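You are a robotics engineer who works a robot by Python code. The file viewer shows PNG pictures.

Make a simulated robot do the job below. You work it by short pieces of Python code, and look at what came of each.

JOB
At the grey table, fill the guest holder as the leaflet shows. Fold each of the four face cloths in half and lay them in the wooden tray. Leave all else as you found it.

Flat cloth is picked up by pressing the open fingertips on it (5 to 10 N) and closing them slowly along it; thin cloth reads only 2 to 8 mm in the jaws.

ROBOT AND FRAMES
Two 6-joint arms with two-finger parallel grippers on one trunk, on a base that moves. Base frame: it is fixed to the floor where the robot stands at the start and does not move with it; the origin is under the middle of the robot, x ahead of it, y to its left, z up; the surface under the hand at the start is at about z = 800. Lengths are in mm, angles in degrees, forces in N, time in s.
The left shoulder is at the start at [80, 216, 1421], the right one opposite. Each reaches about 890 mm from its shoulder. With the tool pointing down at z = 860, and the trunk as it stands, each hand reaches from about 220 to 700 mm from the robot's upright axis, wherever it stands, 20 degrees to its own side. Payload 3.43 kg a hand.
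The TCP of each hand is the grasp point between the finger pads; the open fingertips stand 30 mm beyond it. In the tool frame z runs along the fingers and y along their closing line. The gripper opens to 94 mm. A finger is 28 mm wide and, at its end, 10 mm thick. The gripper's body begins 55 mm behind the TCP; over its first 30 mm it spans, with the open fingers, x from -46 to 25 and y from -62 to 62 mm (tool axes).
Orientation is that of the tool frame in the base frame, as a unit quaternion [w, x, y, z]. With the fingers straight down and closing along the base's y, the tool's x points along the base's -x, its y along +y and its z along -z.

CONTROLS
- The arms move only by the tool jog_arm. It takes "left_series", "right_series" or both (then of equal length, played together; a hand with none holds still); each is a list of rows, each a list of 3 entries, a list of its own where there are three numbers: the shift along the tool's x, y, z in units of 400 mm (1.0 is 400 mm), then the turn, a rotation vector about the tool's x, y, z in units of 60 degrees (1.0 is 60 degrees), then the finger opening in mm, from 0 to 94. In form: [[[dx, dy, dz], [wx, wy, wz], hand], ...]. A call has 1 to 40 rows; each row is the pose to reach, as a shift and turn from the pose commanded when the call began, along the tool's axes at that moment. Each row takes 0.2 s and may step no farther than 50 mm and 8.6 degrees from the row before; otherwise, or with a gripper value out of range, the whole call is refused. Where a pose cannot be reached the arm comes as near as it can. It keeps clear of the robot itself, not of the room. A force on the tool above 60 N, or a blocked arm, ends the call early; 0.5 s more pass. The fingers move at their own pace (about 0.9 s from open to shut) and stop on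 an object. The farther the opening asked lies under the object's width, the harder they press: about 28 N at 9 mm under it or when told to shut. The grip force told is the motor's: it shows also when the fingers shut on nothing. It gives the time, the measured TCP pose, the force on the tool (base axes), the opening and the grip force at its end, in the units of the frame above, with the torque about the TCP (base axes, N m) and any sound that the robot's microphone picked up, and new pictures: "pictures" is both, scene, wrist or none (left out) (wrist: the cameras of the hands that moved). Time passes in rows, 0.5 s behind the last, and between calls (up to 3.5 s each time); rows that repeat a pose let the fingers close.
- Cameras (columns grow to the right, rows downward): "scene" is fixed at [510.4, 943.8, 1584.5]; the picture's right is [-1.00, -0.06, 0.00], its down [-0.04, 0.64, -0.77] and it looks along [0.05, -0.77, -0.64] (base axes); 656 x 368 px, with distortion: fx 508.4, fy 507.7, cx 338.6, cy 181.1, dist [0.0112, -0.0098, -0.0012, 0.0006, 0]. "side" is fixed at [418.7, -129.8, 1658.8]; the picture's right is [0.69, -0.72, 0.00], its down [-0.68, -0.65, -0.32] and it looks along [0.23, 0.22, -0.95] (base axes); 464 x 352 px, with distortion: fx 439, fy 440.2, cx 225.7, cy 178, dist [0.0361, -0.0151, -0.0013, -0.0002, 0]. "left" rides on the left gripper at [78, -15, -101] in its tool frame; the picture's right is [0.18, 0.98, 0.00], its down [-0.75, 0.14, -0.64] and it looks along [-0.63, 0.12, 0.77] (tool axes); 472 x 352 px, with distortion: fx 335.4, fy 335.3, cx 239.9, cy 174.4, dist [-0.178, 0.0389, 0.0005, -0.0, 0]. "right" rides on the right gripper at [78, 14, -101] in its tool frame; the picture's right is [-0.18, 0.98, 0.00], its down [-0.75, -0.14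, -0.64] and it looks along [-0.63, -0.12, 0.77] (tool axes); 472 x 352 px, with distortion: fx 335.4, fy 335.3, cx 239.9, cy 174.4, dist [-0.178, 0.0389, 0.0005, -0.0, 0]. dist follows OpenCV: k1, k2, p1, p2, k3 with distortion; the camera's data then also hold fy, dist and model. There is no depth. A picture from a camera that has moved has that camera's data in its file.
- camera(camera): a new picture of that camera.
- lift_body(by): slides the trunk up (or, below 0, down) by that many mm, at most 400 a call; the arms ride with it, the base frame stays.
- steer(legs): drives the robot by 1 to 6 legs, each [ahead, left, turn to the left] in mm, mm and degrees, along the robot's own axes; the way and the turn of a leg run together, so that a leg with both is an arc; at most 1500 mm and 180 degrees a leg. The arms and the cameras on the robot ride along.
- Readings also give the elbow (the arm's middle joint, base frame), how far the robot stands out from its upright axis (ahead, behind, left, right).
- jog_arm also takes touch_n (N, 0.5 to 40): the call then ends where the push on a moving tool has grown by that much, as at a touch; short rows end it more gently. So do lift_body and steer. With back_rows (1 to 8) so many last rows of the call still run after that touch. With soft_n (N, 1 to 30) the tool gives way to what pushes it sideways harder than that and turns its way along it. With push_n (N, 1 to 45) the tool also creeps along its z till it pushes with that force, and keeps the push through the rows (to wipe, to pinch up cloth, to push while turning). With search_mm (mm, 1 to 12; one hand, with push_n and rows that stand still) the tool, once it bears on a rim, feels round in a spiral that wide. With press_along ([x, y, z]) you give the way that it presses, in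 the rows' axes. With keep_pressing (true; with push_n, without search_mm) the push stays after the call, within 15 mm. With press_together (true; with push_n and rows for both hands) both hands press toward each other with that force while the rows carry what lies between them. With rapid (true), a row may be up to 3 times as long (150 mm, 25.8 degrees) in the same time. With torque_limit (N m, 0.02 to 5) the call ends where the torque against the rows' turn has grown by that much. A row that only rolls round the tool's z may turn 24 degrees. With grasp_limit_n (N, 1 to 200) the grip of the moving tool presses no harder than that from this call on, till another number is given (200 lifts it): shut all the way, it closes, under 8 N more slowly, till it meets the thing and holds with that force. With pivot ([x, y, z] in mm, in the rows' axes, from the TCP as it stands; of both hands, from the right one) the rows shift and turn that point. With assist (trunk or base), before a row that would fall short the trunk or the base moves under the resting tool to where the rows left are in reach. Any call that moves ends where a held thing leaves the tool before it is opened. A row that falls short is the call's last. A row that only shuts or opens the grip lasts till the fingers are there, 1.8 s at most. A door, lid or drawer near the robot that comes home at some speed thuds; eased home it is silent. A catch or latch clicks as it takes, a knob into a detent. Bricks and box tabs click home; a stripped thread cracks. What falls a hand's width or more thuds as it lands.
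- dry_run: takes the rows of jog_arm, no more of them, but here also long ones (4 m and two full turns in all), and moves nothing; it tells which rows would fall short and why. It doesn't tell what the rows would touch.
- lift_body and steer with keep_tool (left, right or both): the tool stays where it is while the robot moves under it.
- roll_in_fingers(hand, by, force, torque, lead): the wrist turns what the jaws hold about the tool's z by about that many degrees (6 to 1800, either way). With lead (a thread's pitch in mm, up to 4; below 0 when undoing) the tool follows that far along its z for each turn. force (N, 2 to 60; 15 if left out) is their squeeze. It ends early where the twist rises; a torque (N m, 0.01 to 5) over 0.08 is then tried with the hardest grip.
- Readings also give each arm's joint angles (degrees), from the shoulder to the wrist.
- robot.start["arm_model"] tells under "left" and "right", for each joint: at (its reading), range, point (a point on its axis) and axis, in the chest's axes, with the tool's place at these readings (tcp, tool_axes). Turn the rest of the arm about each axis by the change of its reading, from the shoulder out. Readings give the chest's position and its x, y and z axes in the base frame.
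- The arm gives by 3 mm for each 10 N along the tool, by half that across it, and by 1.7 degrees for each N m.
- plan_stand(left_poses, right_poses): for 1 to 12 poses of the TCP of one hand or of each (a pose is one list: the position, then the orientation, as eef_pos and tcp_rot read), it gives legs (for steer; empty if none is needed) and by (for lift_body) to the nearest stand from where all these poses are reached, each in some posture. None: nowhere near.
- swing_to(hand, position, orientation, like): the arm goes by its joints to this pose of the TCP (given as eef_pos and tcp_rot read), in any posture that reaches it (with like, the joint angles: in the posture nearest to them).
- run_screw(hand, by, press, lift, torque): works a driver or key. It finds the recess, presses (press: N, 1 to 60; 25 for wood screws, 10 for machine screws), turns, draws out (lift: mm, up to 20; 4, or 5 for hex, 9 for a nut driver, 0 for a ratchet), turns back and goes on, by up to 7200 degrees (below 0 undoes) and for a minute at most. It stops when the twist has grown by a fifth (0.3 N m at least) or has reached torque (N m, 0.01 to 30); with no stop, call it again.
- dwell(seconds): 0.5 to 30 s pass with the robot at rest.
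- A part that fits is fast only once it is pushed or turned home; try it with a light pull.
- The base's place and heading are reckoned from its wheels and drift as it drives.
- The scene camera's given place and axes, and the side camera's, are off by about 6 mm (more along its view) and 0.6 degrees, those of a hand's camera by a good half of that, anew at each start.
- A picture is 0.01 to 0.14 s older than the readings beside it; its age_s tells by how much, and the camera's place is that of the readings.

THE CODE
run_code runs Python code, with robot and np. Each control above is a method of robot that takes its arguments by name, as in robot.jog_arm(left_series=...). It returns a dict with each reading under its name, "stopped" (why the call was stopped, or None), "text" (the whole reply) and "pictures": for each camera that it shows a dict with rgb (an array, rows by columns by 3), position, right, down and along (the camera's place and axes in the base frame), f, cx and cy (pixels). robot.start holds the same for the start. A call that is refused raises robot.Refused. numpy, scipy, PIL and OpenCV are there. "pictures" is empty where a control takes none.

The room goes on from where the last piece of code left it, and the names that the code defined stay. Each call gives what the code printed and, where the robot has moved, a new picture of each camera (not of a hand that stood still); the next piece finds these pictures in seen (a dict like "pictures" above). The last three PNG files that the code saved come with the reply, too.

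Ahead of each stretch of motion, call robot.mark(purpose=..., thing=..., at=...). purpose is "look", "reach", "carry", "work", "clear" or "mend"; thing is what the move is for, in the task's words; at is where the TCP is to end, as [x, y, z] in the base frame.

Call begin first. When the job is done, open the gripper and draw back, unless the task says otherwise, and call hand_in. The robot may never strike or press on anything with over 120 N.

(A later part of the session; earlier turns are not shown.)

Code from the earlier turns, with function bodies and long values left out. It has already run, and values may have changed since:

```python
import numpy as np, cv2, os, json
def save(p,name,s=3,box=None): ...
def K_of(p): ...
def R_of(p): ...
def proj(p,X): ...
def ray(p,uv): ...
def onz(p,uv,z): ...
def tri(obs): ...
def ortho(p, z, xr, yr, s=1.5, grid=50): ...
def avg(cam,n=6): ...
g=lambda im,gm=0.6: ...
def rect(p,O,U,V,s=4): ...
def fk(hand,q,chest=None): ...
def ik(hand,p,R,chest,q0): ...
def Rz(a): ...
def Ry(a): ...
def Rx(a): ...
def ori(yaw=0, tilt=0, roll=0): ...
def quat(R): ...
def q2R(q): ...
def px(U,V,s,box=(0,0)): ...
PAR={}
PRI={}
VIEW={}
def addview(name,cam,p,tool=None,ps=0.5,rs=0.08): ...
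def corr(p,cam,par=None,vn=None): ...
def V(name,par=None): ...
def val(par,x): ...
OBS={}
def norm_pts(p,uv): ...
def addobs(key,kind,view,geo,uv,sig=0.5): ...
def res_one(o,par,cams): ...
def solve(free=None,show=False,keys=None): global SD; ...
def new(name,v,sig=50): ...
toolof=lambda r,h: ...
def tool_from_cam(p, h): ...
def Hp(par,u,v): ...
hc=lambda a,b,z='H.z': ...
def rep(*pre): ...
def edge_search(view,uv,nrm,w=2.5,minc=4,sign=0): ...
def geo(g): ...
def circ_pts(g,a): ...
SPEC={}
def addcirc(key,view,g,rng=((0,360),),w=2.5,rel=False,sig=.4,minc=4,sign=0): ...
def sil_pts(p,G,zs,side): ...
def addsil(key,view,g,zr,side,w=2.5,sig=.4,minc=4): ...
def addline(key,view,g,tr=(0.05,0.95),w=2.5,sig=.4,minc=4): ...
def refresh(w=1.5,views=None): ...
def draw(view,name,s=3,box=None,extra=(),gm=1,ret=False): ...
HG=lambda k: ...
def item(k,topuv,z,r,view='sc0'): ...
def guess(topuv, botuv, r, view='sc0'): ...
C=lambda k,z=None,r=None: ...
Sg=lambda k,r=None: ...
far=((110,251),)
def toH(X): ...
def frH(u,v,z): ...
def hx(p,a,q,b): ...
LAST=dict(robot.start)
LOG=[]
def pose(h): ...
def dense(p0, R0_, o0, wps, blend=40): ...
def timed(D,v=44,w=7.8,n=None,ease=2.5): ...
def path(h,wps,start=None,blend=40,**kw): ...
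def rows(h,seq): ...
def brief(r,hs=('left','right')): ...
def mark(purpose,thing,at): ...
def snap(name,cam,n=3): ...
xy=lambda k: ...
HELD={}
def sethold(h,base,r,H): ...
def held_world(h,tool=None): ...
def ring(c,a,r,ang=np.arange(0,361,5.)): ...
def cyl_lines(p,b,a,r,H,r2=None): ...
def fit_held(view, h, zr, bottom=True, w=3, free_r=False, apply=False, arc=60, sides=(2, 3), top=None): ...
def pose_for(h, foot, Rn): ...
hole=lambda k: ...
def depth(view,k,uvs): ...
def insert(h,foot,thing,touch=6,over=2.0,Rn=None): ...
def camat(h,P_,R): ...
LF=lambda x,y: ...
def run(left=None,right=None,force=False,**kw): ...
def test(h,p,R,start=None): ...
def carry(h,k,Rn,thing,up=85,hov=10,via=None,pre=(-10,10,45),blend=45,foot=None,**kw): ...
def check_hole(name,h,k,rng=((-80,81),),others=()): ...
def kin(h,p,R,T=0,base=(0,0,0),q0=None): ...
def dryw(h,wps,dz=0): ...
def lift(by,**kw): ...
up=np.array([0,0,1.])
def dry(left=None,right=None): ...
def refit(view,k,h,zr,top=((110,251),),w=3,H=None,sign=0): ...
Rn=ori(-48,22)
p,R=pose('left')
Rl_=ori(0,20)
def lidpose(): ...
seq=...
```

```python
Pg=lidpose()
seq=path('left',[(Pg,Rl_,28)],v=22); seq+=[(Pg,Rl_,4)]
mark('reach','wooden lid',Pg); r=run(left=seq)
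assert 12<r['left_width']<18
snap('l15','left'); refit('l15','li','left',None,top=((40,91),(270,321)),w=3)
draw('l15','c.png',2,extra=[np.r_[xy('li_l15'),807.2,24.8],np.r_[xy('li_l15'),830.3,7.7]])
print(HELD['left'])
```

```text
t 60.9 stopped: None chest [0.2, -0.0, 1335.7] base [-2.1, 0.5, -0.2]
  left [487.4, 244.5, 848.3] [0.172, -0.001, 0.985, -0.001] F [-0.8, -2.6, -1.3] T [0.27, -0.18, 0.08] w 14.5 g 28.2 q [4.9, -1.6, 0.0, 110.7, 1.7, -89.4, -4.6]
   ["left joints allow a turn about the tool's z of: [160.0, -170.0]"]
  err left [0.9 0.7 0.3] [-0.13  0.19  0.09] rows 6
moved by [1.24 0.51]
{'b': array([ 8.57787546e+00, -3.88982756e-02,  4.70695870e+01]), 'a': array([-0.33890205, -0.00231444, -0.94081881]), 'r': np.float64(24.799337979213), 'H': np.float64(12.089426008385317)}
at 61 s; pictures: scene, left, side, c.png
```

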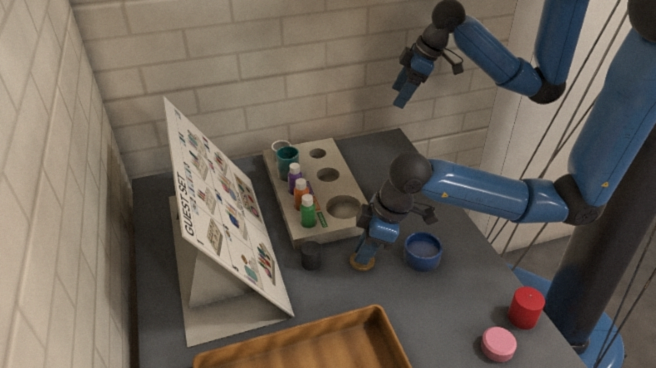

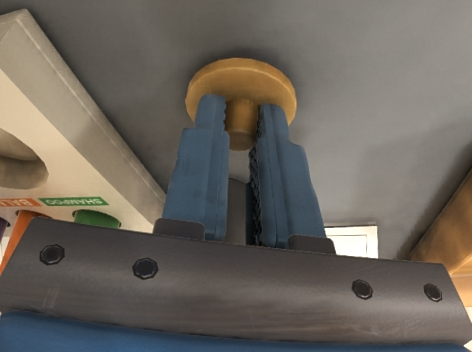

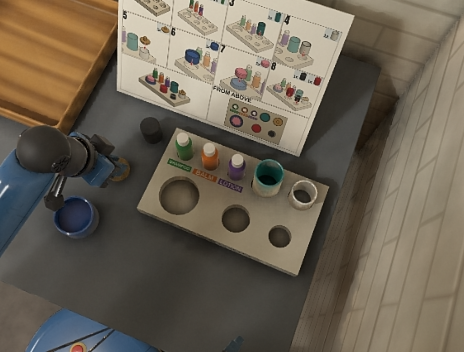

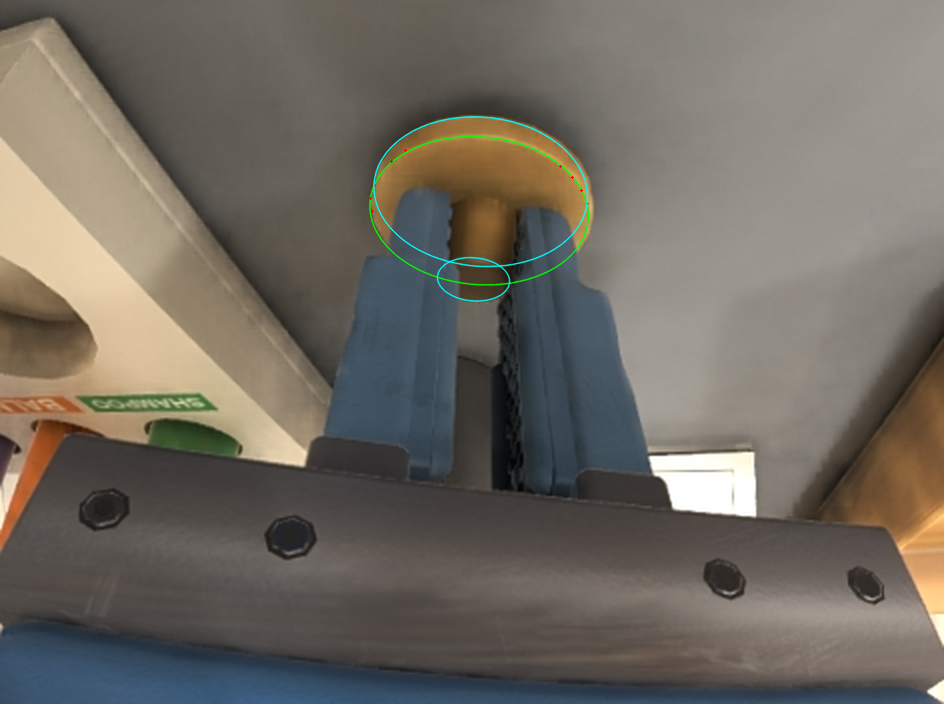

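```python
for k in [k for k in OBS if k.startswith('li_l15')]: OBS.pop(k); SPEC.pop(k)
sethold('left',np.r_[494.5,244.8,PAR['T.z']],24.8,12.1)
new('j2.x',698.7,1.5); new('j2.y',-68.6,1.5); new('j2.z',865.2,1)
addcirc('j2top_sd4','sd4',['j2.x','j2.y','j2.z','ja.r'],rng=far,rel=True,w=1.2); solve(['j2.x','j2.y','j2.z']); rep('j2.')
Rn=ori(-25,20); foot=np.r_[xy('j2'),PAR['j2.z']]
carry('left',None,Rn,'wooden lid',up=90,foot=foot,hov=9,via=[(frH(-65,100,945),None),(frH(-25,-125,950),Rn)],pre=np.r_[frH(49.5,-125,0)[:2]-hole('hj')[:2],25],blend=50)
snap('l16','left'); b,a=held_world('left'); print(b,a)
draw('l16','a.png',3,extra=[np.r_[xy('j2'),PAR['j2.z'],23.8],np.r_[b[:2],b[2]+6,24.8],np.r_[b[:2],b[2]+12.1,24.8],geo(HG('hj')),geo(HG('hb'))])
```

```text
j2. x=700.2(0.6) y=-68.8(0.4) z=865.5(1.0)
t 64.1 stopped: None chest [-0.1, -0.2, 1335.7] base [-2.1, 0.5, -0.2]
  left [691.9, -67.8, 920.8] [0.169, 0.216, 0.961, -0.037] F [-1.1, -0.9, 2.6] T [0.12, -0.13, 0.09] w 14.5 g 28.3 q [-24.8, 45.6, 0.0, 51.9, 0.1, -77.6, -0.4]
   ["left joints allow a turn about the tool's z of: [170.0, -170.0]"]
  err left [-1.7 -1.8 -0.9] [ 0.17 -0.21 -0.32] rows 14
[698.61131232 -70.43598611 873.62486837] [-0.00359032 -0.00295693  0.99998918]
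at 64 s; pictures: scene, left, side, a.png
```

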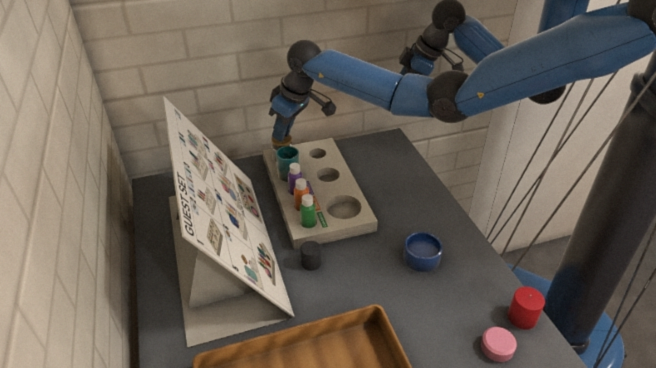

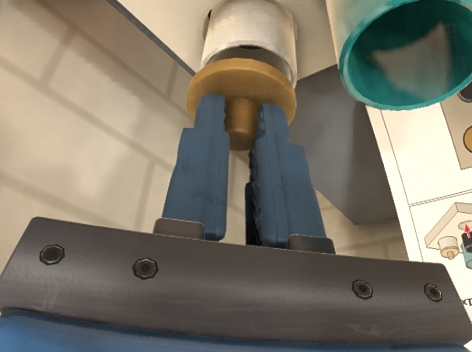

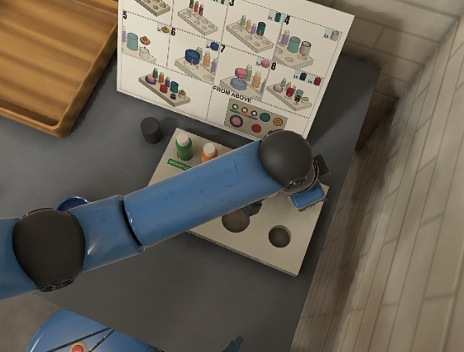

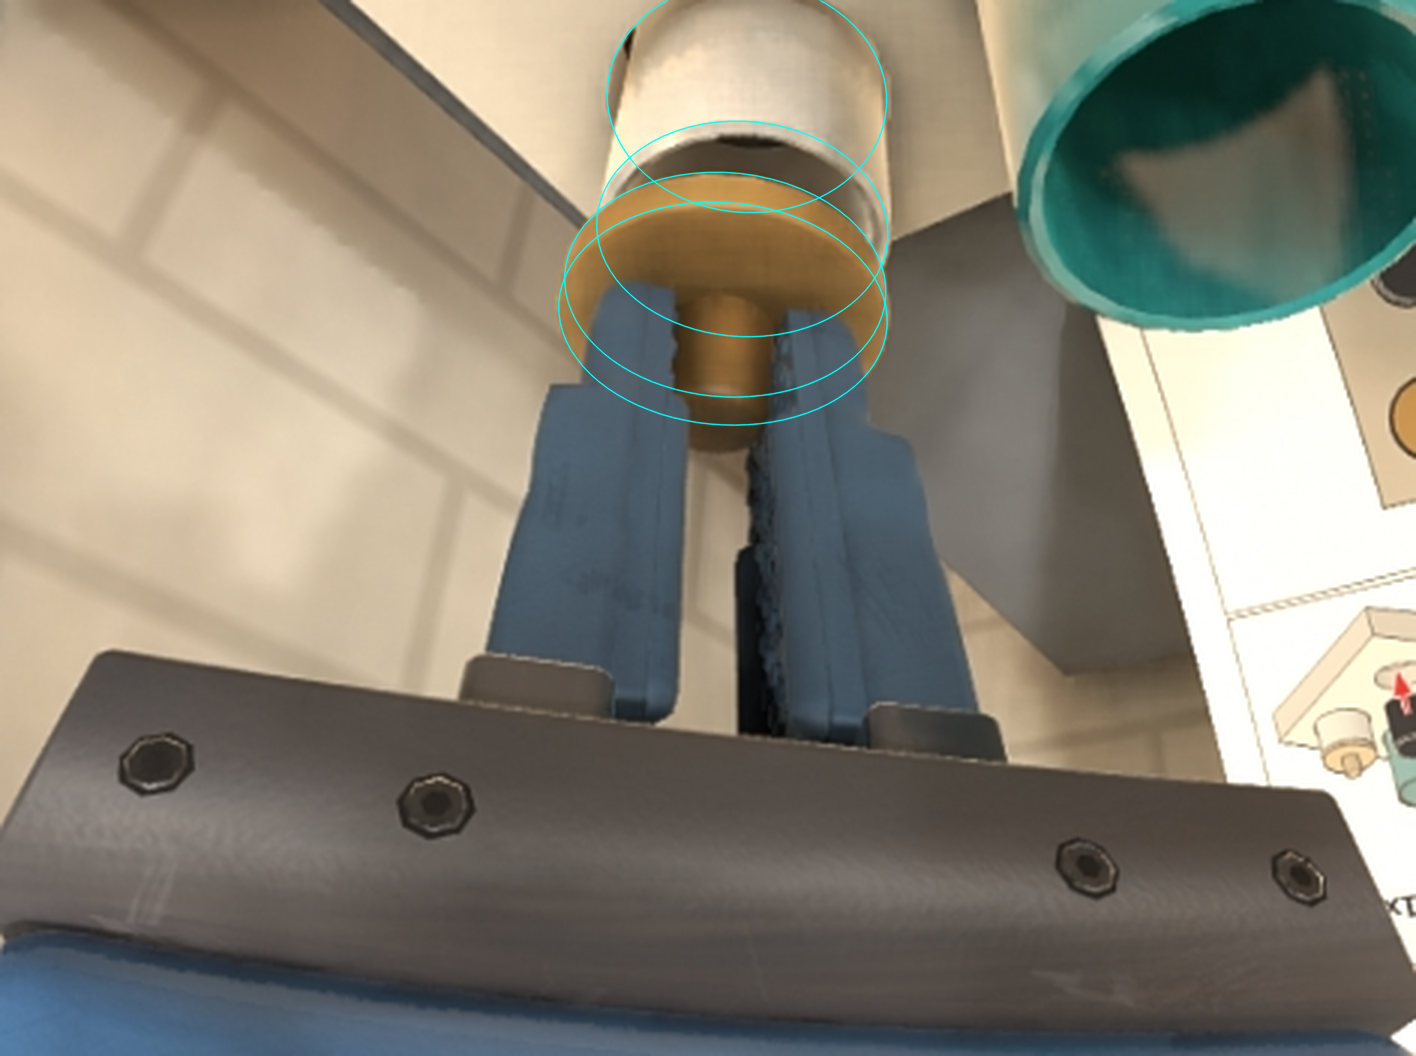

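```python
new('ja.ri',21,2)
addcirc('jain_l11','l11',C('ja',r='ja.ri'),rng=((-70,71),),rel=True,w=3,sign=1); solve(['ja.ri']); rep('ja.')
OBS.pop('j2top_sd4'); SPEC.pop('j2top_sd4'); PRI['j2.z']=(865.3,.3)
for ww in (3,1.5):
    addcirc('j2in_l16','l16',['j2.x','j2.y','j2.z','ja.ri'],rng=((-50,51),),rel=True,w=ww,sign=1)
    for s_ in (1,-1): addsil(f'j2sil{s_}l16','l16',['j2.x','j2.y','ja.r'],(845,860),s_,w=ww)
    solve(['j2.x','j2.y','j2.z'])
rep('j2.'); draw('l16','a.png',5,(170,0,320,130))
b=insert('left',np.r_[xy('j2'),PAR['j2.z']-6],'wooden lid',touch=5,over=1.5)
```

```text
ja. x=279.2(0.0) y=167.2(0.0) z=855.8(0.0) r=23.7(0.0) ri=20.6(0.1)
j2. x=699.2(0.2) y=-68.1(0.1) z=865.7(0.2)
t 65.2 stopped: None chest [0.4, -0.1, 1335.7] base [-2.1, 0.5, -0.2]
  left [692.5, -65.4, 905.5] [0.17, 0.215, 0.961, -0.037] F [-0.5, -1.5, 1.5] T [0.17, -0.22, 0.04] w 14.5 g 28.4 q [-24.6, 45.3, 0.0, 49.7, 0.1, -75.0, -0.6]
   ["left joints allow a turn about the tool's z of: [170.0, -170.0]"]
  err left [-0.2 -0.1  0.1] [ 0.13 -0.31  0.11] rows 3
foot [699.3 -68.1 858.3] target [699.2 -68.1 859.7]
at 65 s; pictures: scene, left, side, a.png
```

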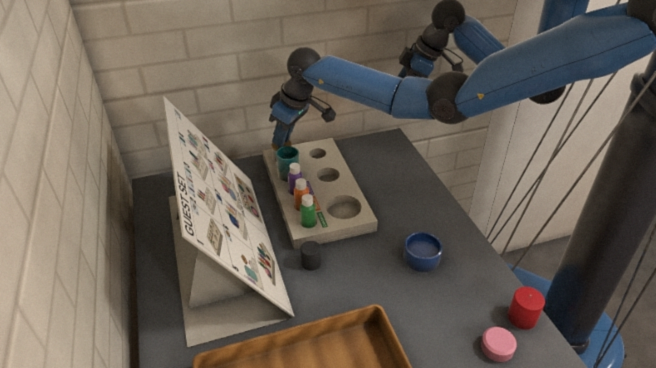

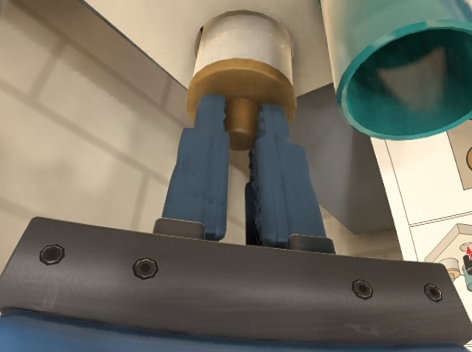

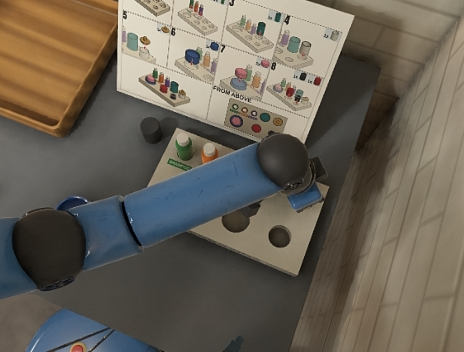

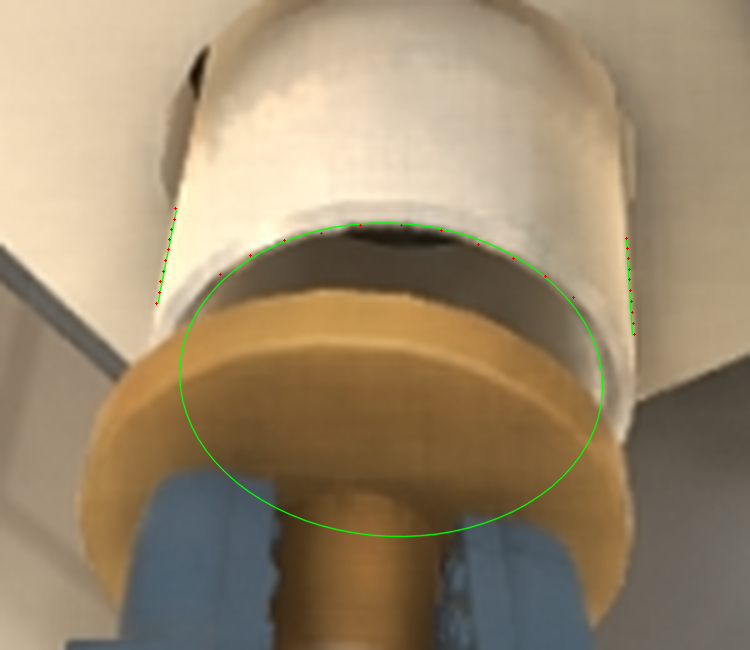

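```python
p,R=pose('left'); Rd=ori(0,14)
Pd=np.r_[xy('di')-[5,0],857.5]
seq=[(p,R,32)]+path('left',[(p+[-4,0,58],None,36),(frH(-70,80,955),None,70),(Pd-55*Rd[:,2],Rd,94)],start=(p,R,32),blend=35)
mark('reach','blue soap dish',seq[-1][0]); r=run(left=seq)
snap('l17','left'); snap('sd5','side',4); snap('sc5','scene',4)
draw('l17','a.png',3,extra=[np.r_[xy('di'),840,38],np.r_[xy('di'),840,34.5],np.r_[xy('di'),826,34.5]]); save(VIEW['sd5']['p'],'b.png',6,(165,130,345,275))
```

```text
t 69.0 stopped: None chest [0.1, -0.1, 1335.7] base [-2.1, 0.5, -0.2]
  left [353.5, 223.7, 912.4] [0.12, -0.001, 0.993, -0.002] F [-0.5, -3.7, 1.0] T [0.58, -0.08, 0.15] w 92.4 g 0.2 q [2.2, -16.2, 0.0, 137.7, 0.8, -107.7, -1.9]
   ["left joints allow a turn about the tool's z of: [170.0, -170.0]"]
  err left [-0.3  0.4  1.5] [-0.24  0.22  0.09] rows 15
at 69 s; pictures: scene, left, side, a.png, b.png
```

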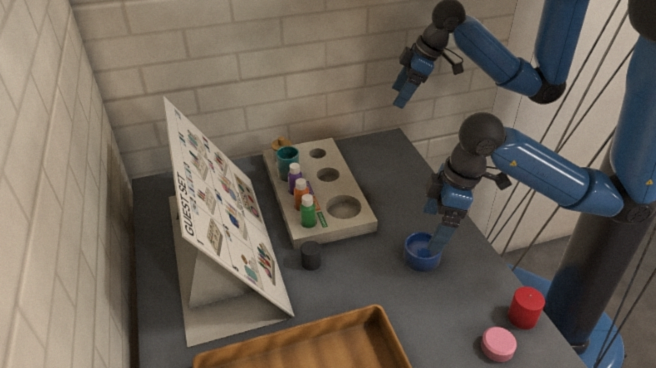

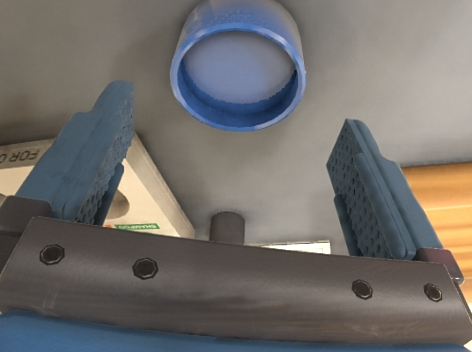

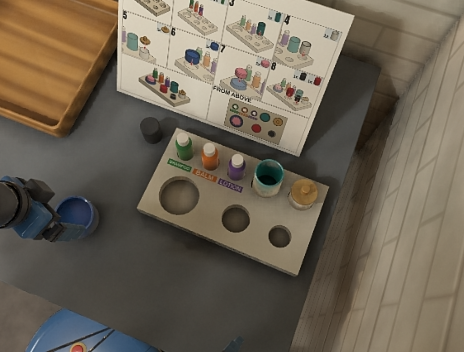

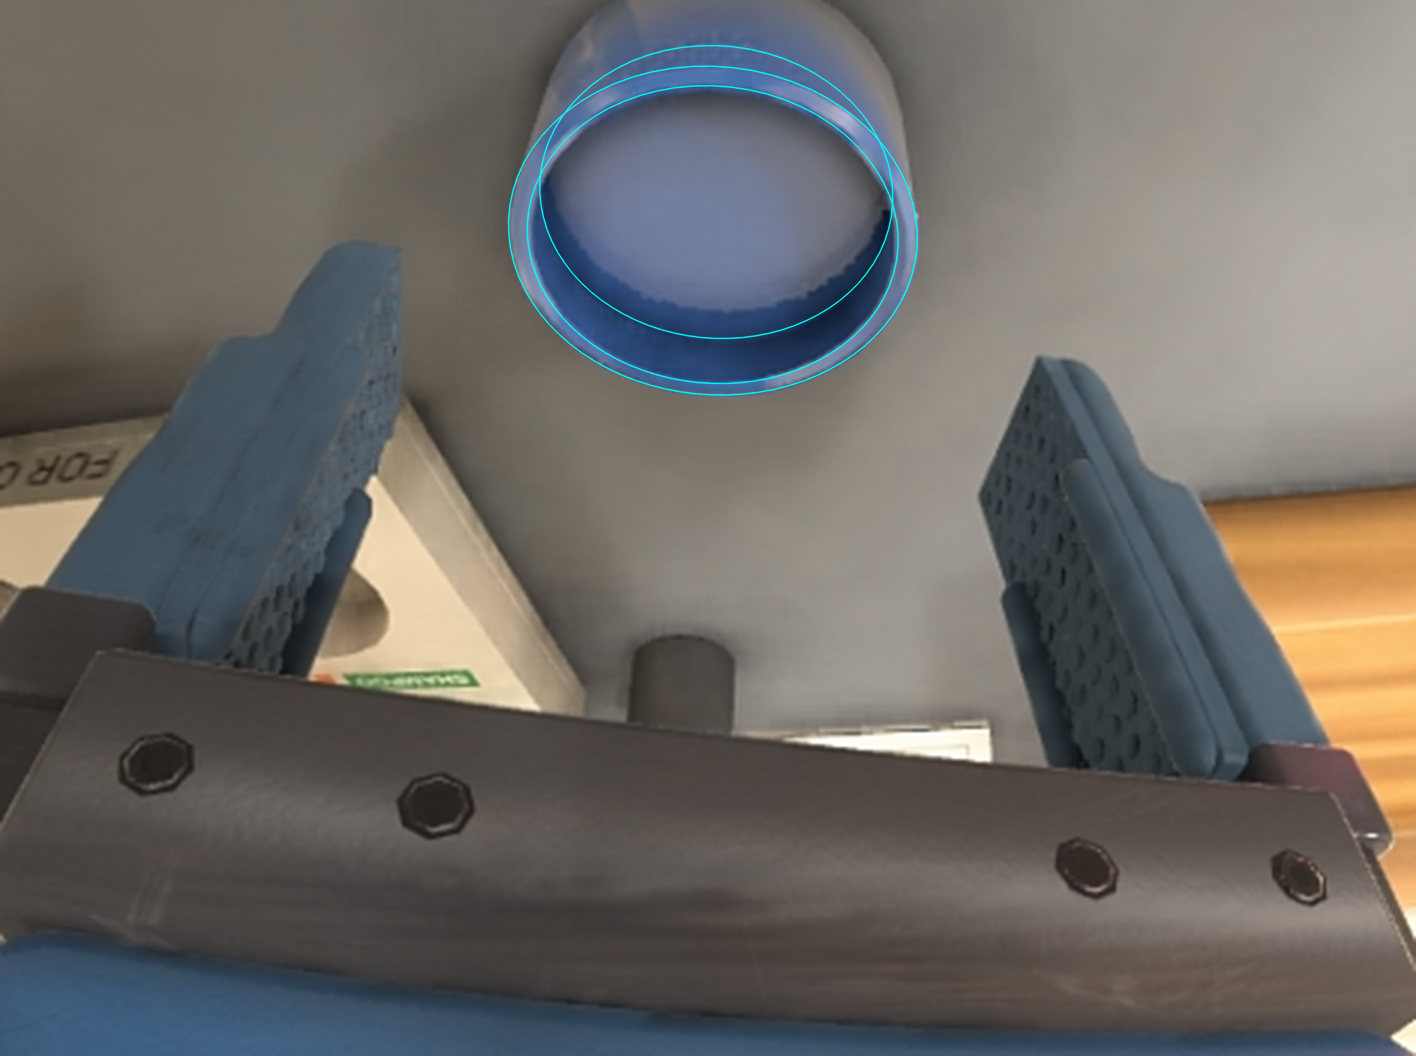

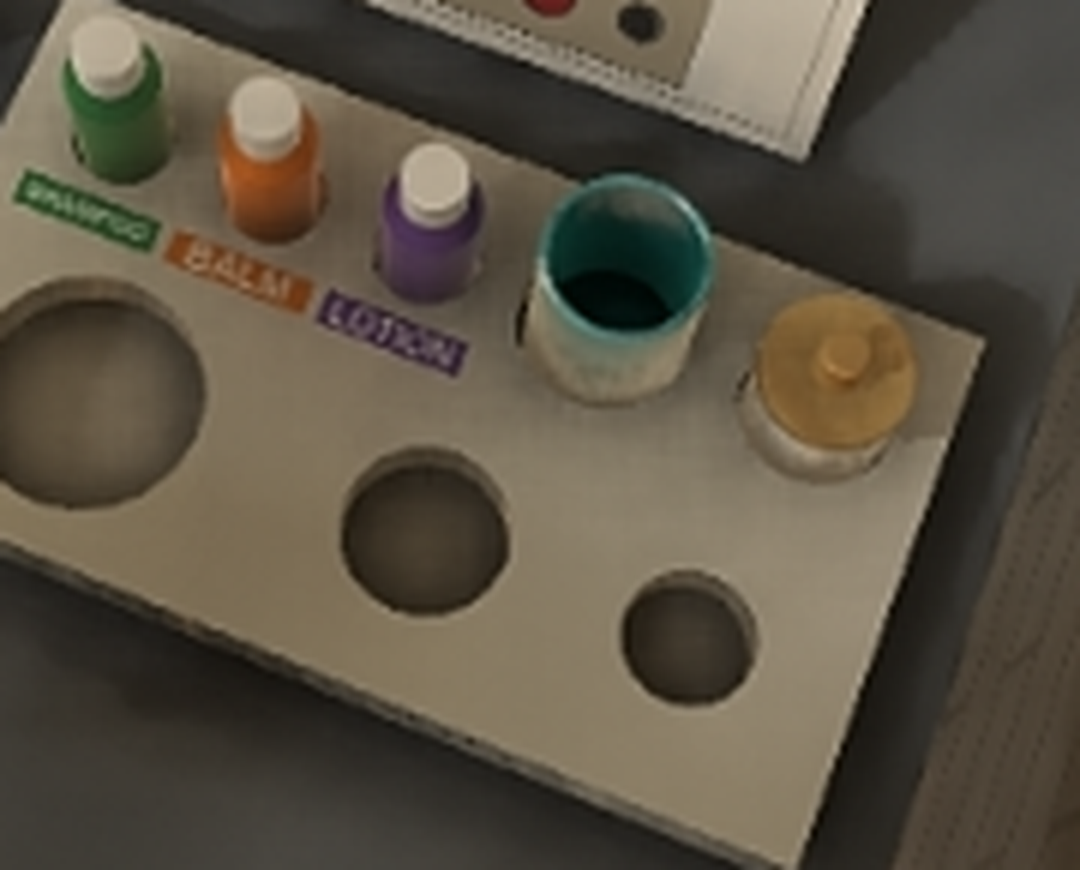

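```python
PAR['di.z']=840.5; new('di.ri',34,2)
for k in ('ditop_sc0','ditop_sd0'):
    if k in OBS: OBS[k]['sig']=1.5
for ww in (2,1.2):
    addcirc('ditop_l17','l17',C('di'),rng=((80,281),),rel=True,w=ww); addcirc('diin_l17','l17',C('di',r='di.ri'),rng=((-60,61),),rel=True,w=ww,sign=1)
    addcirc('ditop_l11','l11',C('di'),rng=((120,241),),rel=True,w=ww); addcirc('ditop_l12','l12',C('di'),rng=((120,241),),rel=True,w=ww)
    for s_ in (1,-1): addsil(f'disil{s_}l17','l17',Sg('di'),(812,835),s_,w=ww)
    solve([k for k in PAR if k.startswith(('di.','v_l17'))])
rep('di.','v_l17')
draw('l17','b.png',7,(160,0,320,145),gm=.7,extra=[np.r_[xy('di'),829,PAR['di.ri']]])
Pg=np.r_[xy('di')-[5,0],858]
seq=path('left',[(Pg,Rd,90)],v=24); seq+=[(Pg,Rd,64)]
mark('reach','blue soap dish',Pg); r=run(left=seq)
snap('l18','left'); refit('l18','di','left',(806,822),top=((120,241),),w=3); draw('l18','c.png',2)
```

```text
di. x=372.0(0.2) y=223.3(0.1) z=840.5(0.2) r=37.9(0.1) ri=33.6(0.2)
v_l17 0=-0.1(0.3) 1=0.2(0.3) 2=-0.2(0.3) 3=0.0(0.1) 4=0.0(0.1) 5=0.0(0.1)
t 71.1 stopped: None chest [0.1, -0.2, 1335.7] base [-2.1, 0.5, -0.2]
  left [367.6, 223.3, 857.6] [0.119, 0.0, 0.993, 0.003] F [-1.3, -2.3, 0.5] T [0.18, -0.07, 0.06] w 75.7 g 28.0 q [1.5, -17.0, 0.0, 127.9, 0.0, -97.2, -1.6]
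   ["left joints allow a turn about the tool's z of: [170.0, -170.0]"]
  err left [ 0.6 -0.  -0.4] [0.34 0.33 0.04] rows 6
moved by [0.18 0.34]
at 71 s; pictures: scene, left, side, b.png, c.png
```

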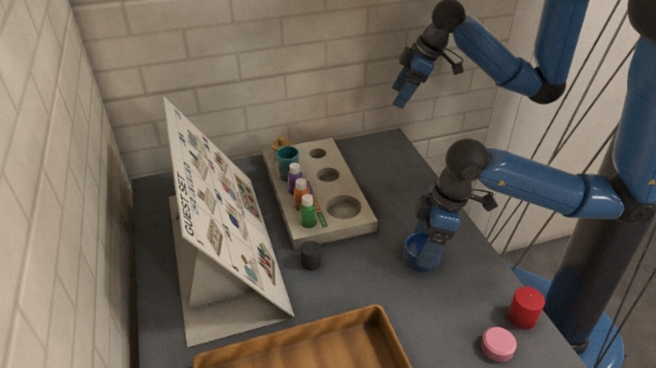

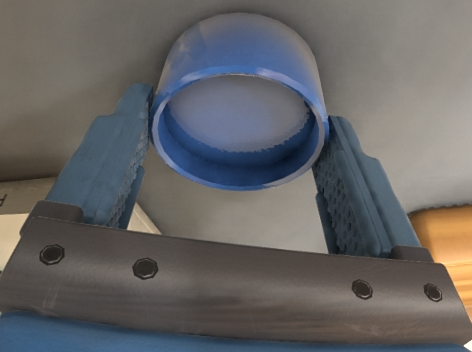

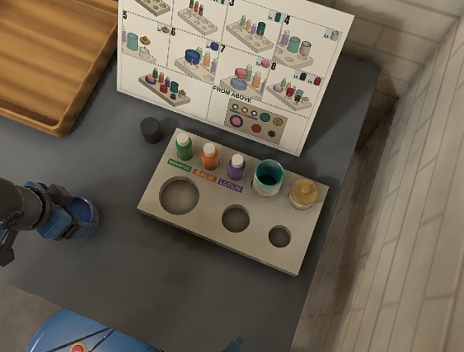

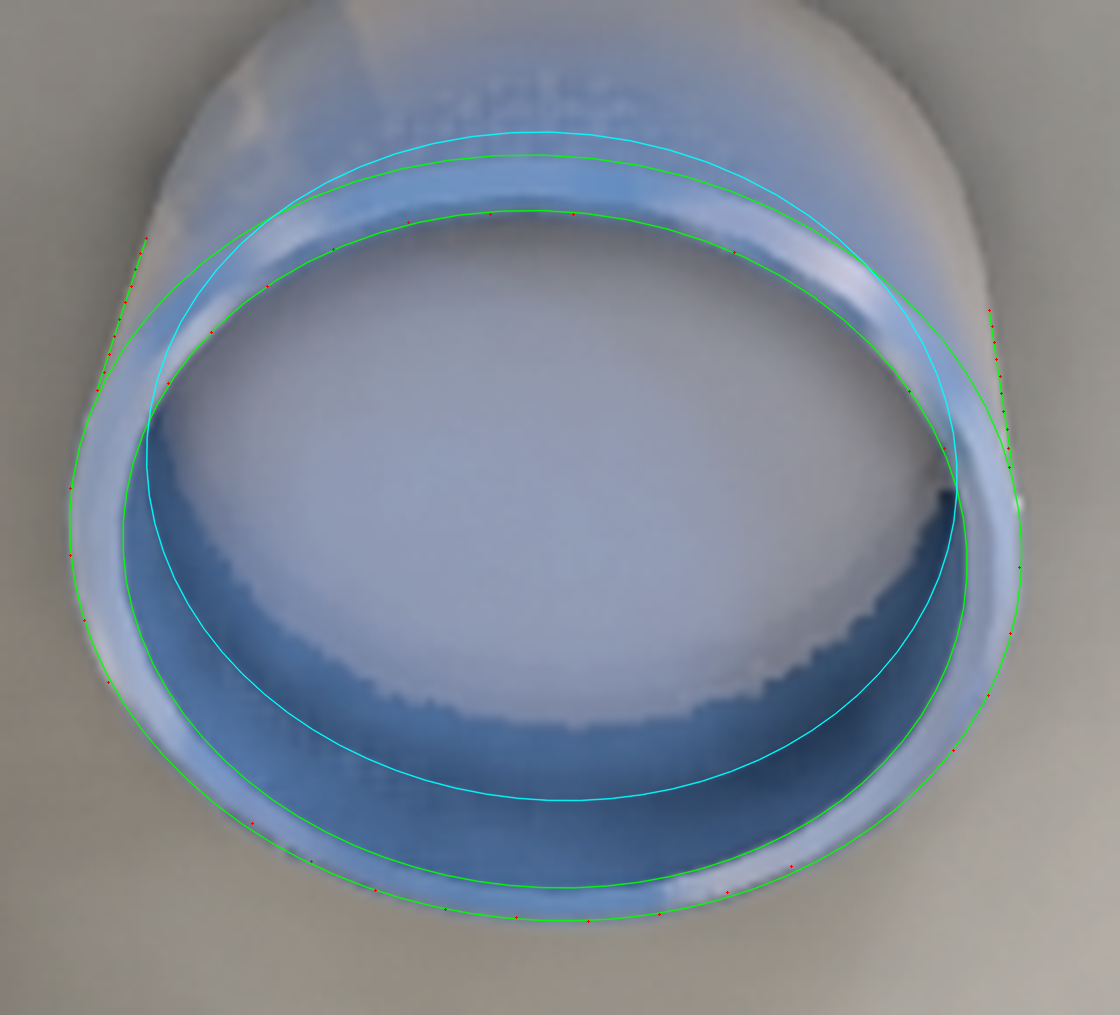

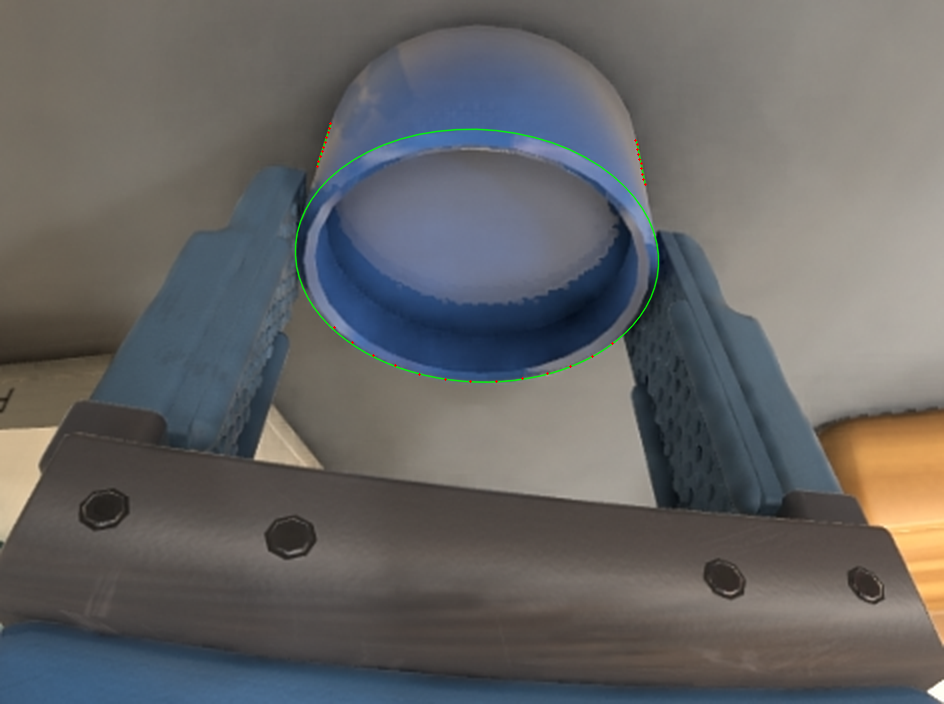

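```python
carry('left','hd',ori(-3,14),'blue soap dish',up=62,pre=(-12,8,25),blend=30)
check_hole('l19','left','hd',rng=((-60,61),))
```

```text
t 73.1 stopped: None chest [0.1, 0.1, 1335.7] base [-2.1, 0.5, -0.2]
  left [533.8, 107.3, 899.6] [0.12, 0.029, 0.992, 0.0] F [-1.1, 0.2, -0.9] T [-0.02, -0.08, 0.0] w 75.7 g 28.0 q [-14.8, 13.0, 0.0, 103.3, -3.2, -102.9, 10.4]
   ["left joints allow a turn about the tool's z of: [180.0, -160.0]"]
  err left [-0.1 -0.5  1.3] [ 0.05 -0.12 -0.3 ] rows 8
hole [538.4 108.  831.3] foot [538.5 107.5 843.1] axis [-0.002 -0.001  1.   ]
v_l19 0=-0.3(0.3) 1=-0.0(0.4) 2=-0.1(0.4) 3=-0.0(0.1) 4=0.0(0.1) 5=0.0(0.1)
at 73 s; pictures: scene, left, side, a.png
```

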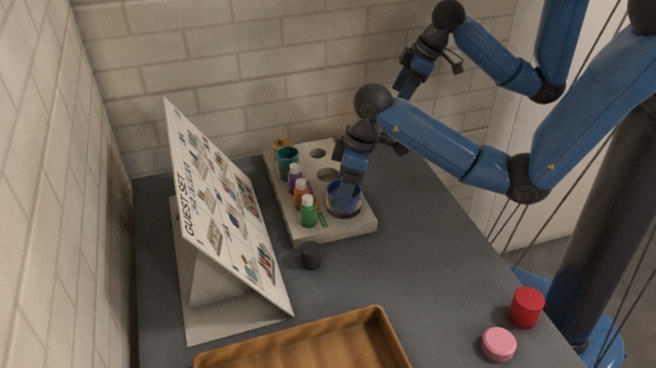

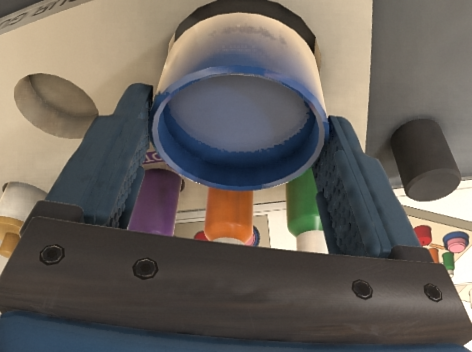

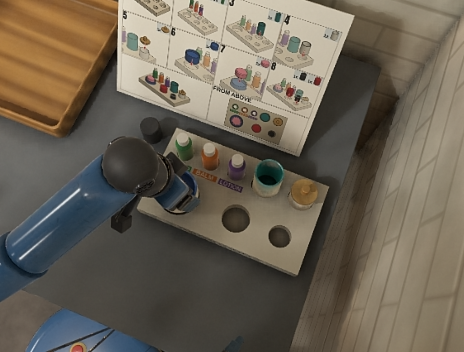

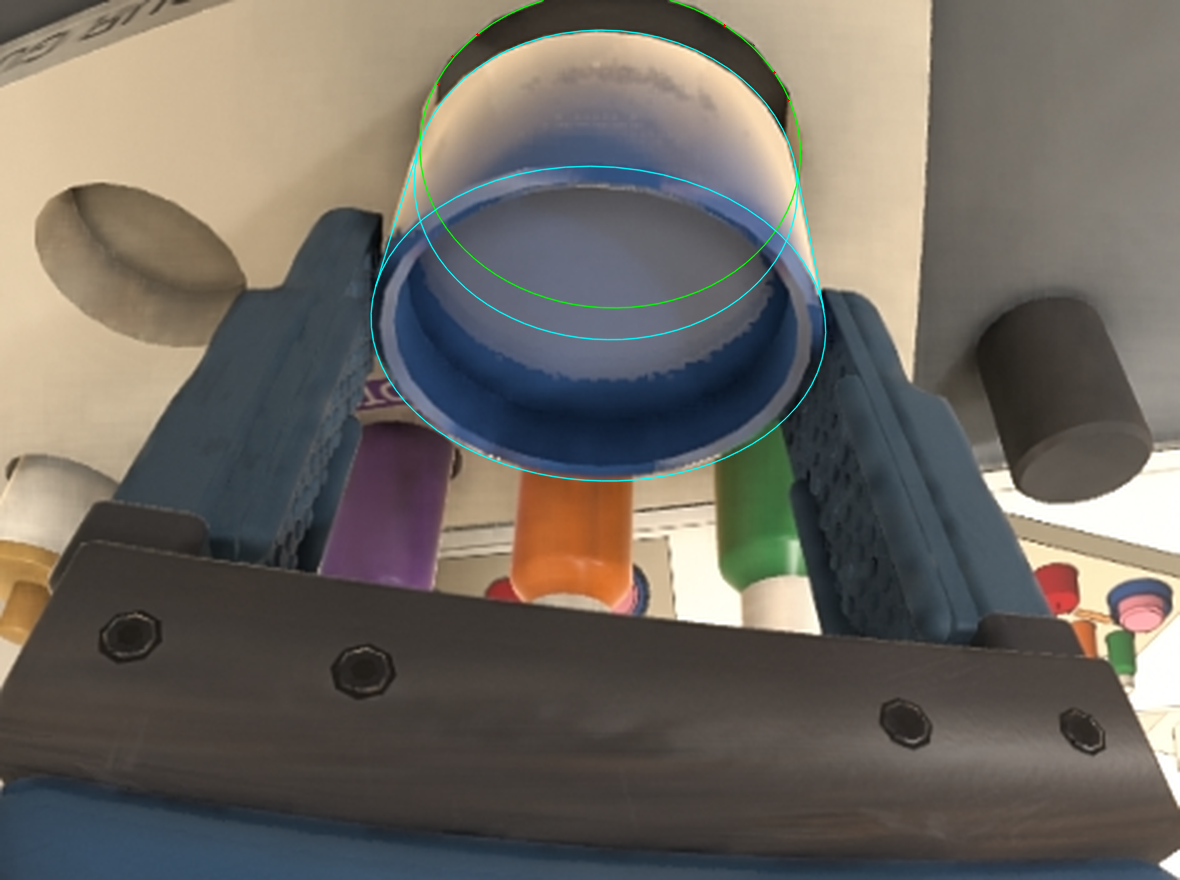

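```python
b=insert('left',np.r_[hole('hd')[:2],810],'blue soap dish')
A=20.8; B_=(0,0,A)
for nm,h,p,R in [('so','left',np.r_[xy('so'),843],ori(35,5)),('so hov','left',np.r_[xy('so'),885],ori(35,5)),('so hov10','left',np.r_[xy('so'),895],ori(35,12)),('so mid','left',[330,360,900],ori(25,5)),('so mid2','left',[430,250,915],ori(10,5)),('hd','left',np.r_[hole('hd')[:2],920],ori(0,5)),
   ('bl','left',np.r_[xy('bl'),860],ori(10,22)),('bl up','left',np.r_[xy('bl'),950],ori(10,22)),('hb','left',np.r_[hole('hb')[:2],868],ori(-25,22)),
   ('ca','left',np.r_[xy('ca'),866],ori(30,12)),('ca up','left',np.r_[xy('ca'),920],ori(30,12)),('hr','left',np.r_[hole('hr')[:2],875],ori(-20,12)),
   ('park','right',Rz(A)@[275,-225,890],ori(A,20))]:
    print(nm,kin(h,p,R,-85,B_))
print(Rz(-A)@np.r_[xy('so'),0])
```

```text
t 75.4 stopped: stopped in row 6 (left hand): the force on the tool changed by as much as was asked; the commanded pose now lies on the row's line, as far along as the tool got chest [0.2, -0.0, 1335.6] base [-2.1, 0.5, -0.2]
  left [533.5, 108.1, 867.6] [0.121, 0.029, 0.992, 0.0] F [-0.9, -2.6, -2.7] T [0.35, -0.25, 0.13] w 75.7 g 28.3 q [-14.7, 11.4, 0.0, 99.5, -3.1, -97.4, 10.6]
   ["left joints allow a turn about the tool's z of: [180.0, -160.0]", "stopped in row 6 (left hand): the force on the tool changed by as much as was asked; the commanded pose now lies on the row's line, as far along as the tool got"]
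  err left [-0.3  0.2  3.1] [ 0.05 -0.23  0.  ] rows 6
foot [538.3 108.3 811.1] target [538.4 108.  810. ]
so ([17, -7, 0, 117, 0, -105, -2], 0.0, [74, 214, 972])
so hov ([17, -5, 0, 123, 0, -113, -2], 0.0, [87, 218, 972])
so hov10 ([17, -8, 0, 128, 1, -107, -2], 0.0, [66, 211, 972])
so mid ([0, 1, 0, 119, 0, -115, 4], 1.7, [125, 216, 974])
so mid2 ([-18, 14, 0, 106, -1, -115, 7], 0.1, [195, 177, 992])
hd ([-34, 32, 0, 78, -1, -105, 13], 0.0, [267, 90, 1050])
bl ([-20, 28, 0, 71, -4, -78, 9], 0.0, [273, 145, 1035])
bl up ([-20, 31, 0, 83, -3, -92, 8], 0.0, [286, 141, 1045])
hb ([-48, 52, 0, 30, -1, -60, 3], 0.0, [283, -14, 1140])
ca ([13, -24, 0, 135, 1, -98, -4], 0.0, [-32, 190, 990])
ca up ([13, -21, 0, 143, 1, -110, -3], 0.0, [-11, 194, 984])
hr ([-43, 41, 0, 53, 0, -83, 2], 0.0, [275, 34, 1088])
park ([4, -37, 0, 144, 1, -87, -4], 0.0, [-109, -202, 1024])
[389.16340989 307.51587785   0.        ]
at 75 s; pictures: scene, left, side
```

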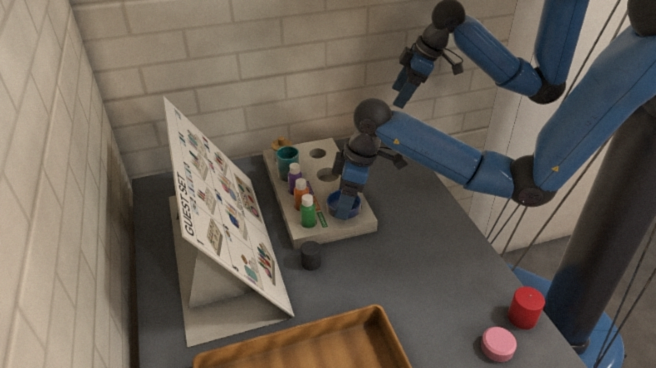

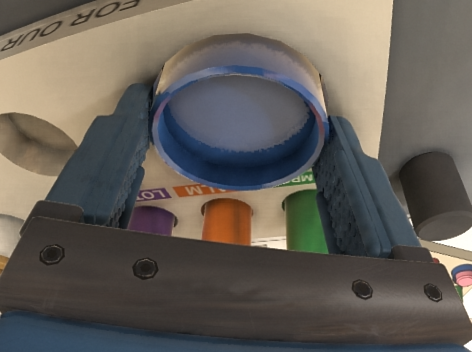

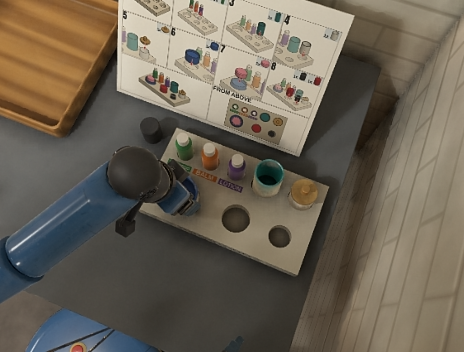

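```python
p,R=pose('left'); Rs=ori(35,8)
c0=np.array([0,0,0.]); Hs=np.r_[xy('so'),843]-52*Rs[:,2]; Hs_pre=Rz(-A)@Hs; Rs_pre=Rz(-A)@Rs
sl=[(p,R,90)]+path('left',[(p-50*R[:,2],None,90),(Hs_pre,Rs_pre,78)],start=(p,R,90),blend=25)
pr,Rr=pose('right')
sr=[(pr,Rr,72)]+path('right',[([280,-225,890],ori(0,18),72)],n=len(sl)-1)
mark('reach','pink soap',Hs); r=run(sl,sr)
def steer(legs,**kw):
    r=robot.steer(legs=legs,**kw); LAST.update(r); LOG.append(r); brief(r); return r
r=steer([[0,0,A]])
snap('l20','left'); snap('sc6','scene',4); snap('sd6','side',4)
draw('l20','a.png',3,extra=cyl_lines(V('l20'),np.r_[xy('so'),801],up,27.5,22))
```

```text
t 78.2 stopped: None chest [0.1, -0.0, 1335.7] base [-2.1, 0.5, -0.2]
  left [381.4, 305.5, 893.2] [0.069, -0.124, 0.99, 0.007] F [0.4, -2.0, -2.1] T [0.31, -0.11, 0.16] w 79.6 g 0.0 q [17.0, -7.1, 0.0, 126.7, 0.6, -111.8, -2.4]
  right [279.8, -224.8, 889.6] [0.16, -0.001, 0.987, 0.002] F [1.3, 0.5, 0.6] T [-0.17, 0.3, -0.18] w 71.5 g 0.0 q [4.2, -34.9, 0.0, 143.6, 1.6, -90.4, -4.1]
   ["left joints allow a turn about the tool's z of: [170.0, -170.0]", "right joints allow a turn about the tool's z of: [170.0, -160.0]"]
  err left [-0.7 -0.2 -1.3] [-0.19  0.    0.07] rows 10
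  err right [-0.2  0.2 -0.4] [ 0.21 -0.42  0.15] rows 10
t 79.8 stopped: None chest [0.3, -0.3, 1335.7] base [-1.0, 2.3, 20.4]
  left [248.9, 420.4, 893.3] [0.066, -0.301, 0.951, 0.019] F [0.8, -1.4, -1.7] T [0.28, -0.03, 0.13] w 79.6 g 0.1 q [16.9, -7.1, 0.0, 126.7, 0.6, -111.8, -2.3]
  right [341.7, -111.3, 889.6] [0.157, -0.179, 0.971, 0.031] F [0.8, 0.6, -0.2] T [-0.17, 0.18, -0.1] w 71.5 g 0.0 q [4.2, -34.9, 0.0, 143.6, 1.5, -90.5, -4.1]
at 80 s; pictures: scene, right, left, side, a.png
```

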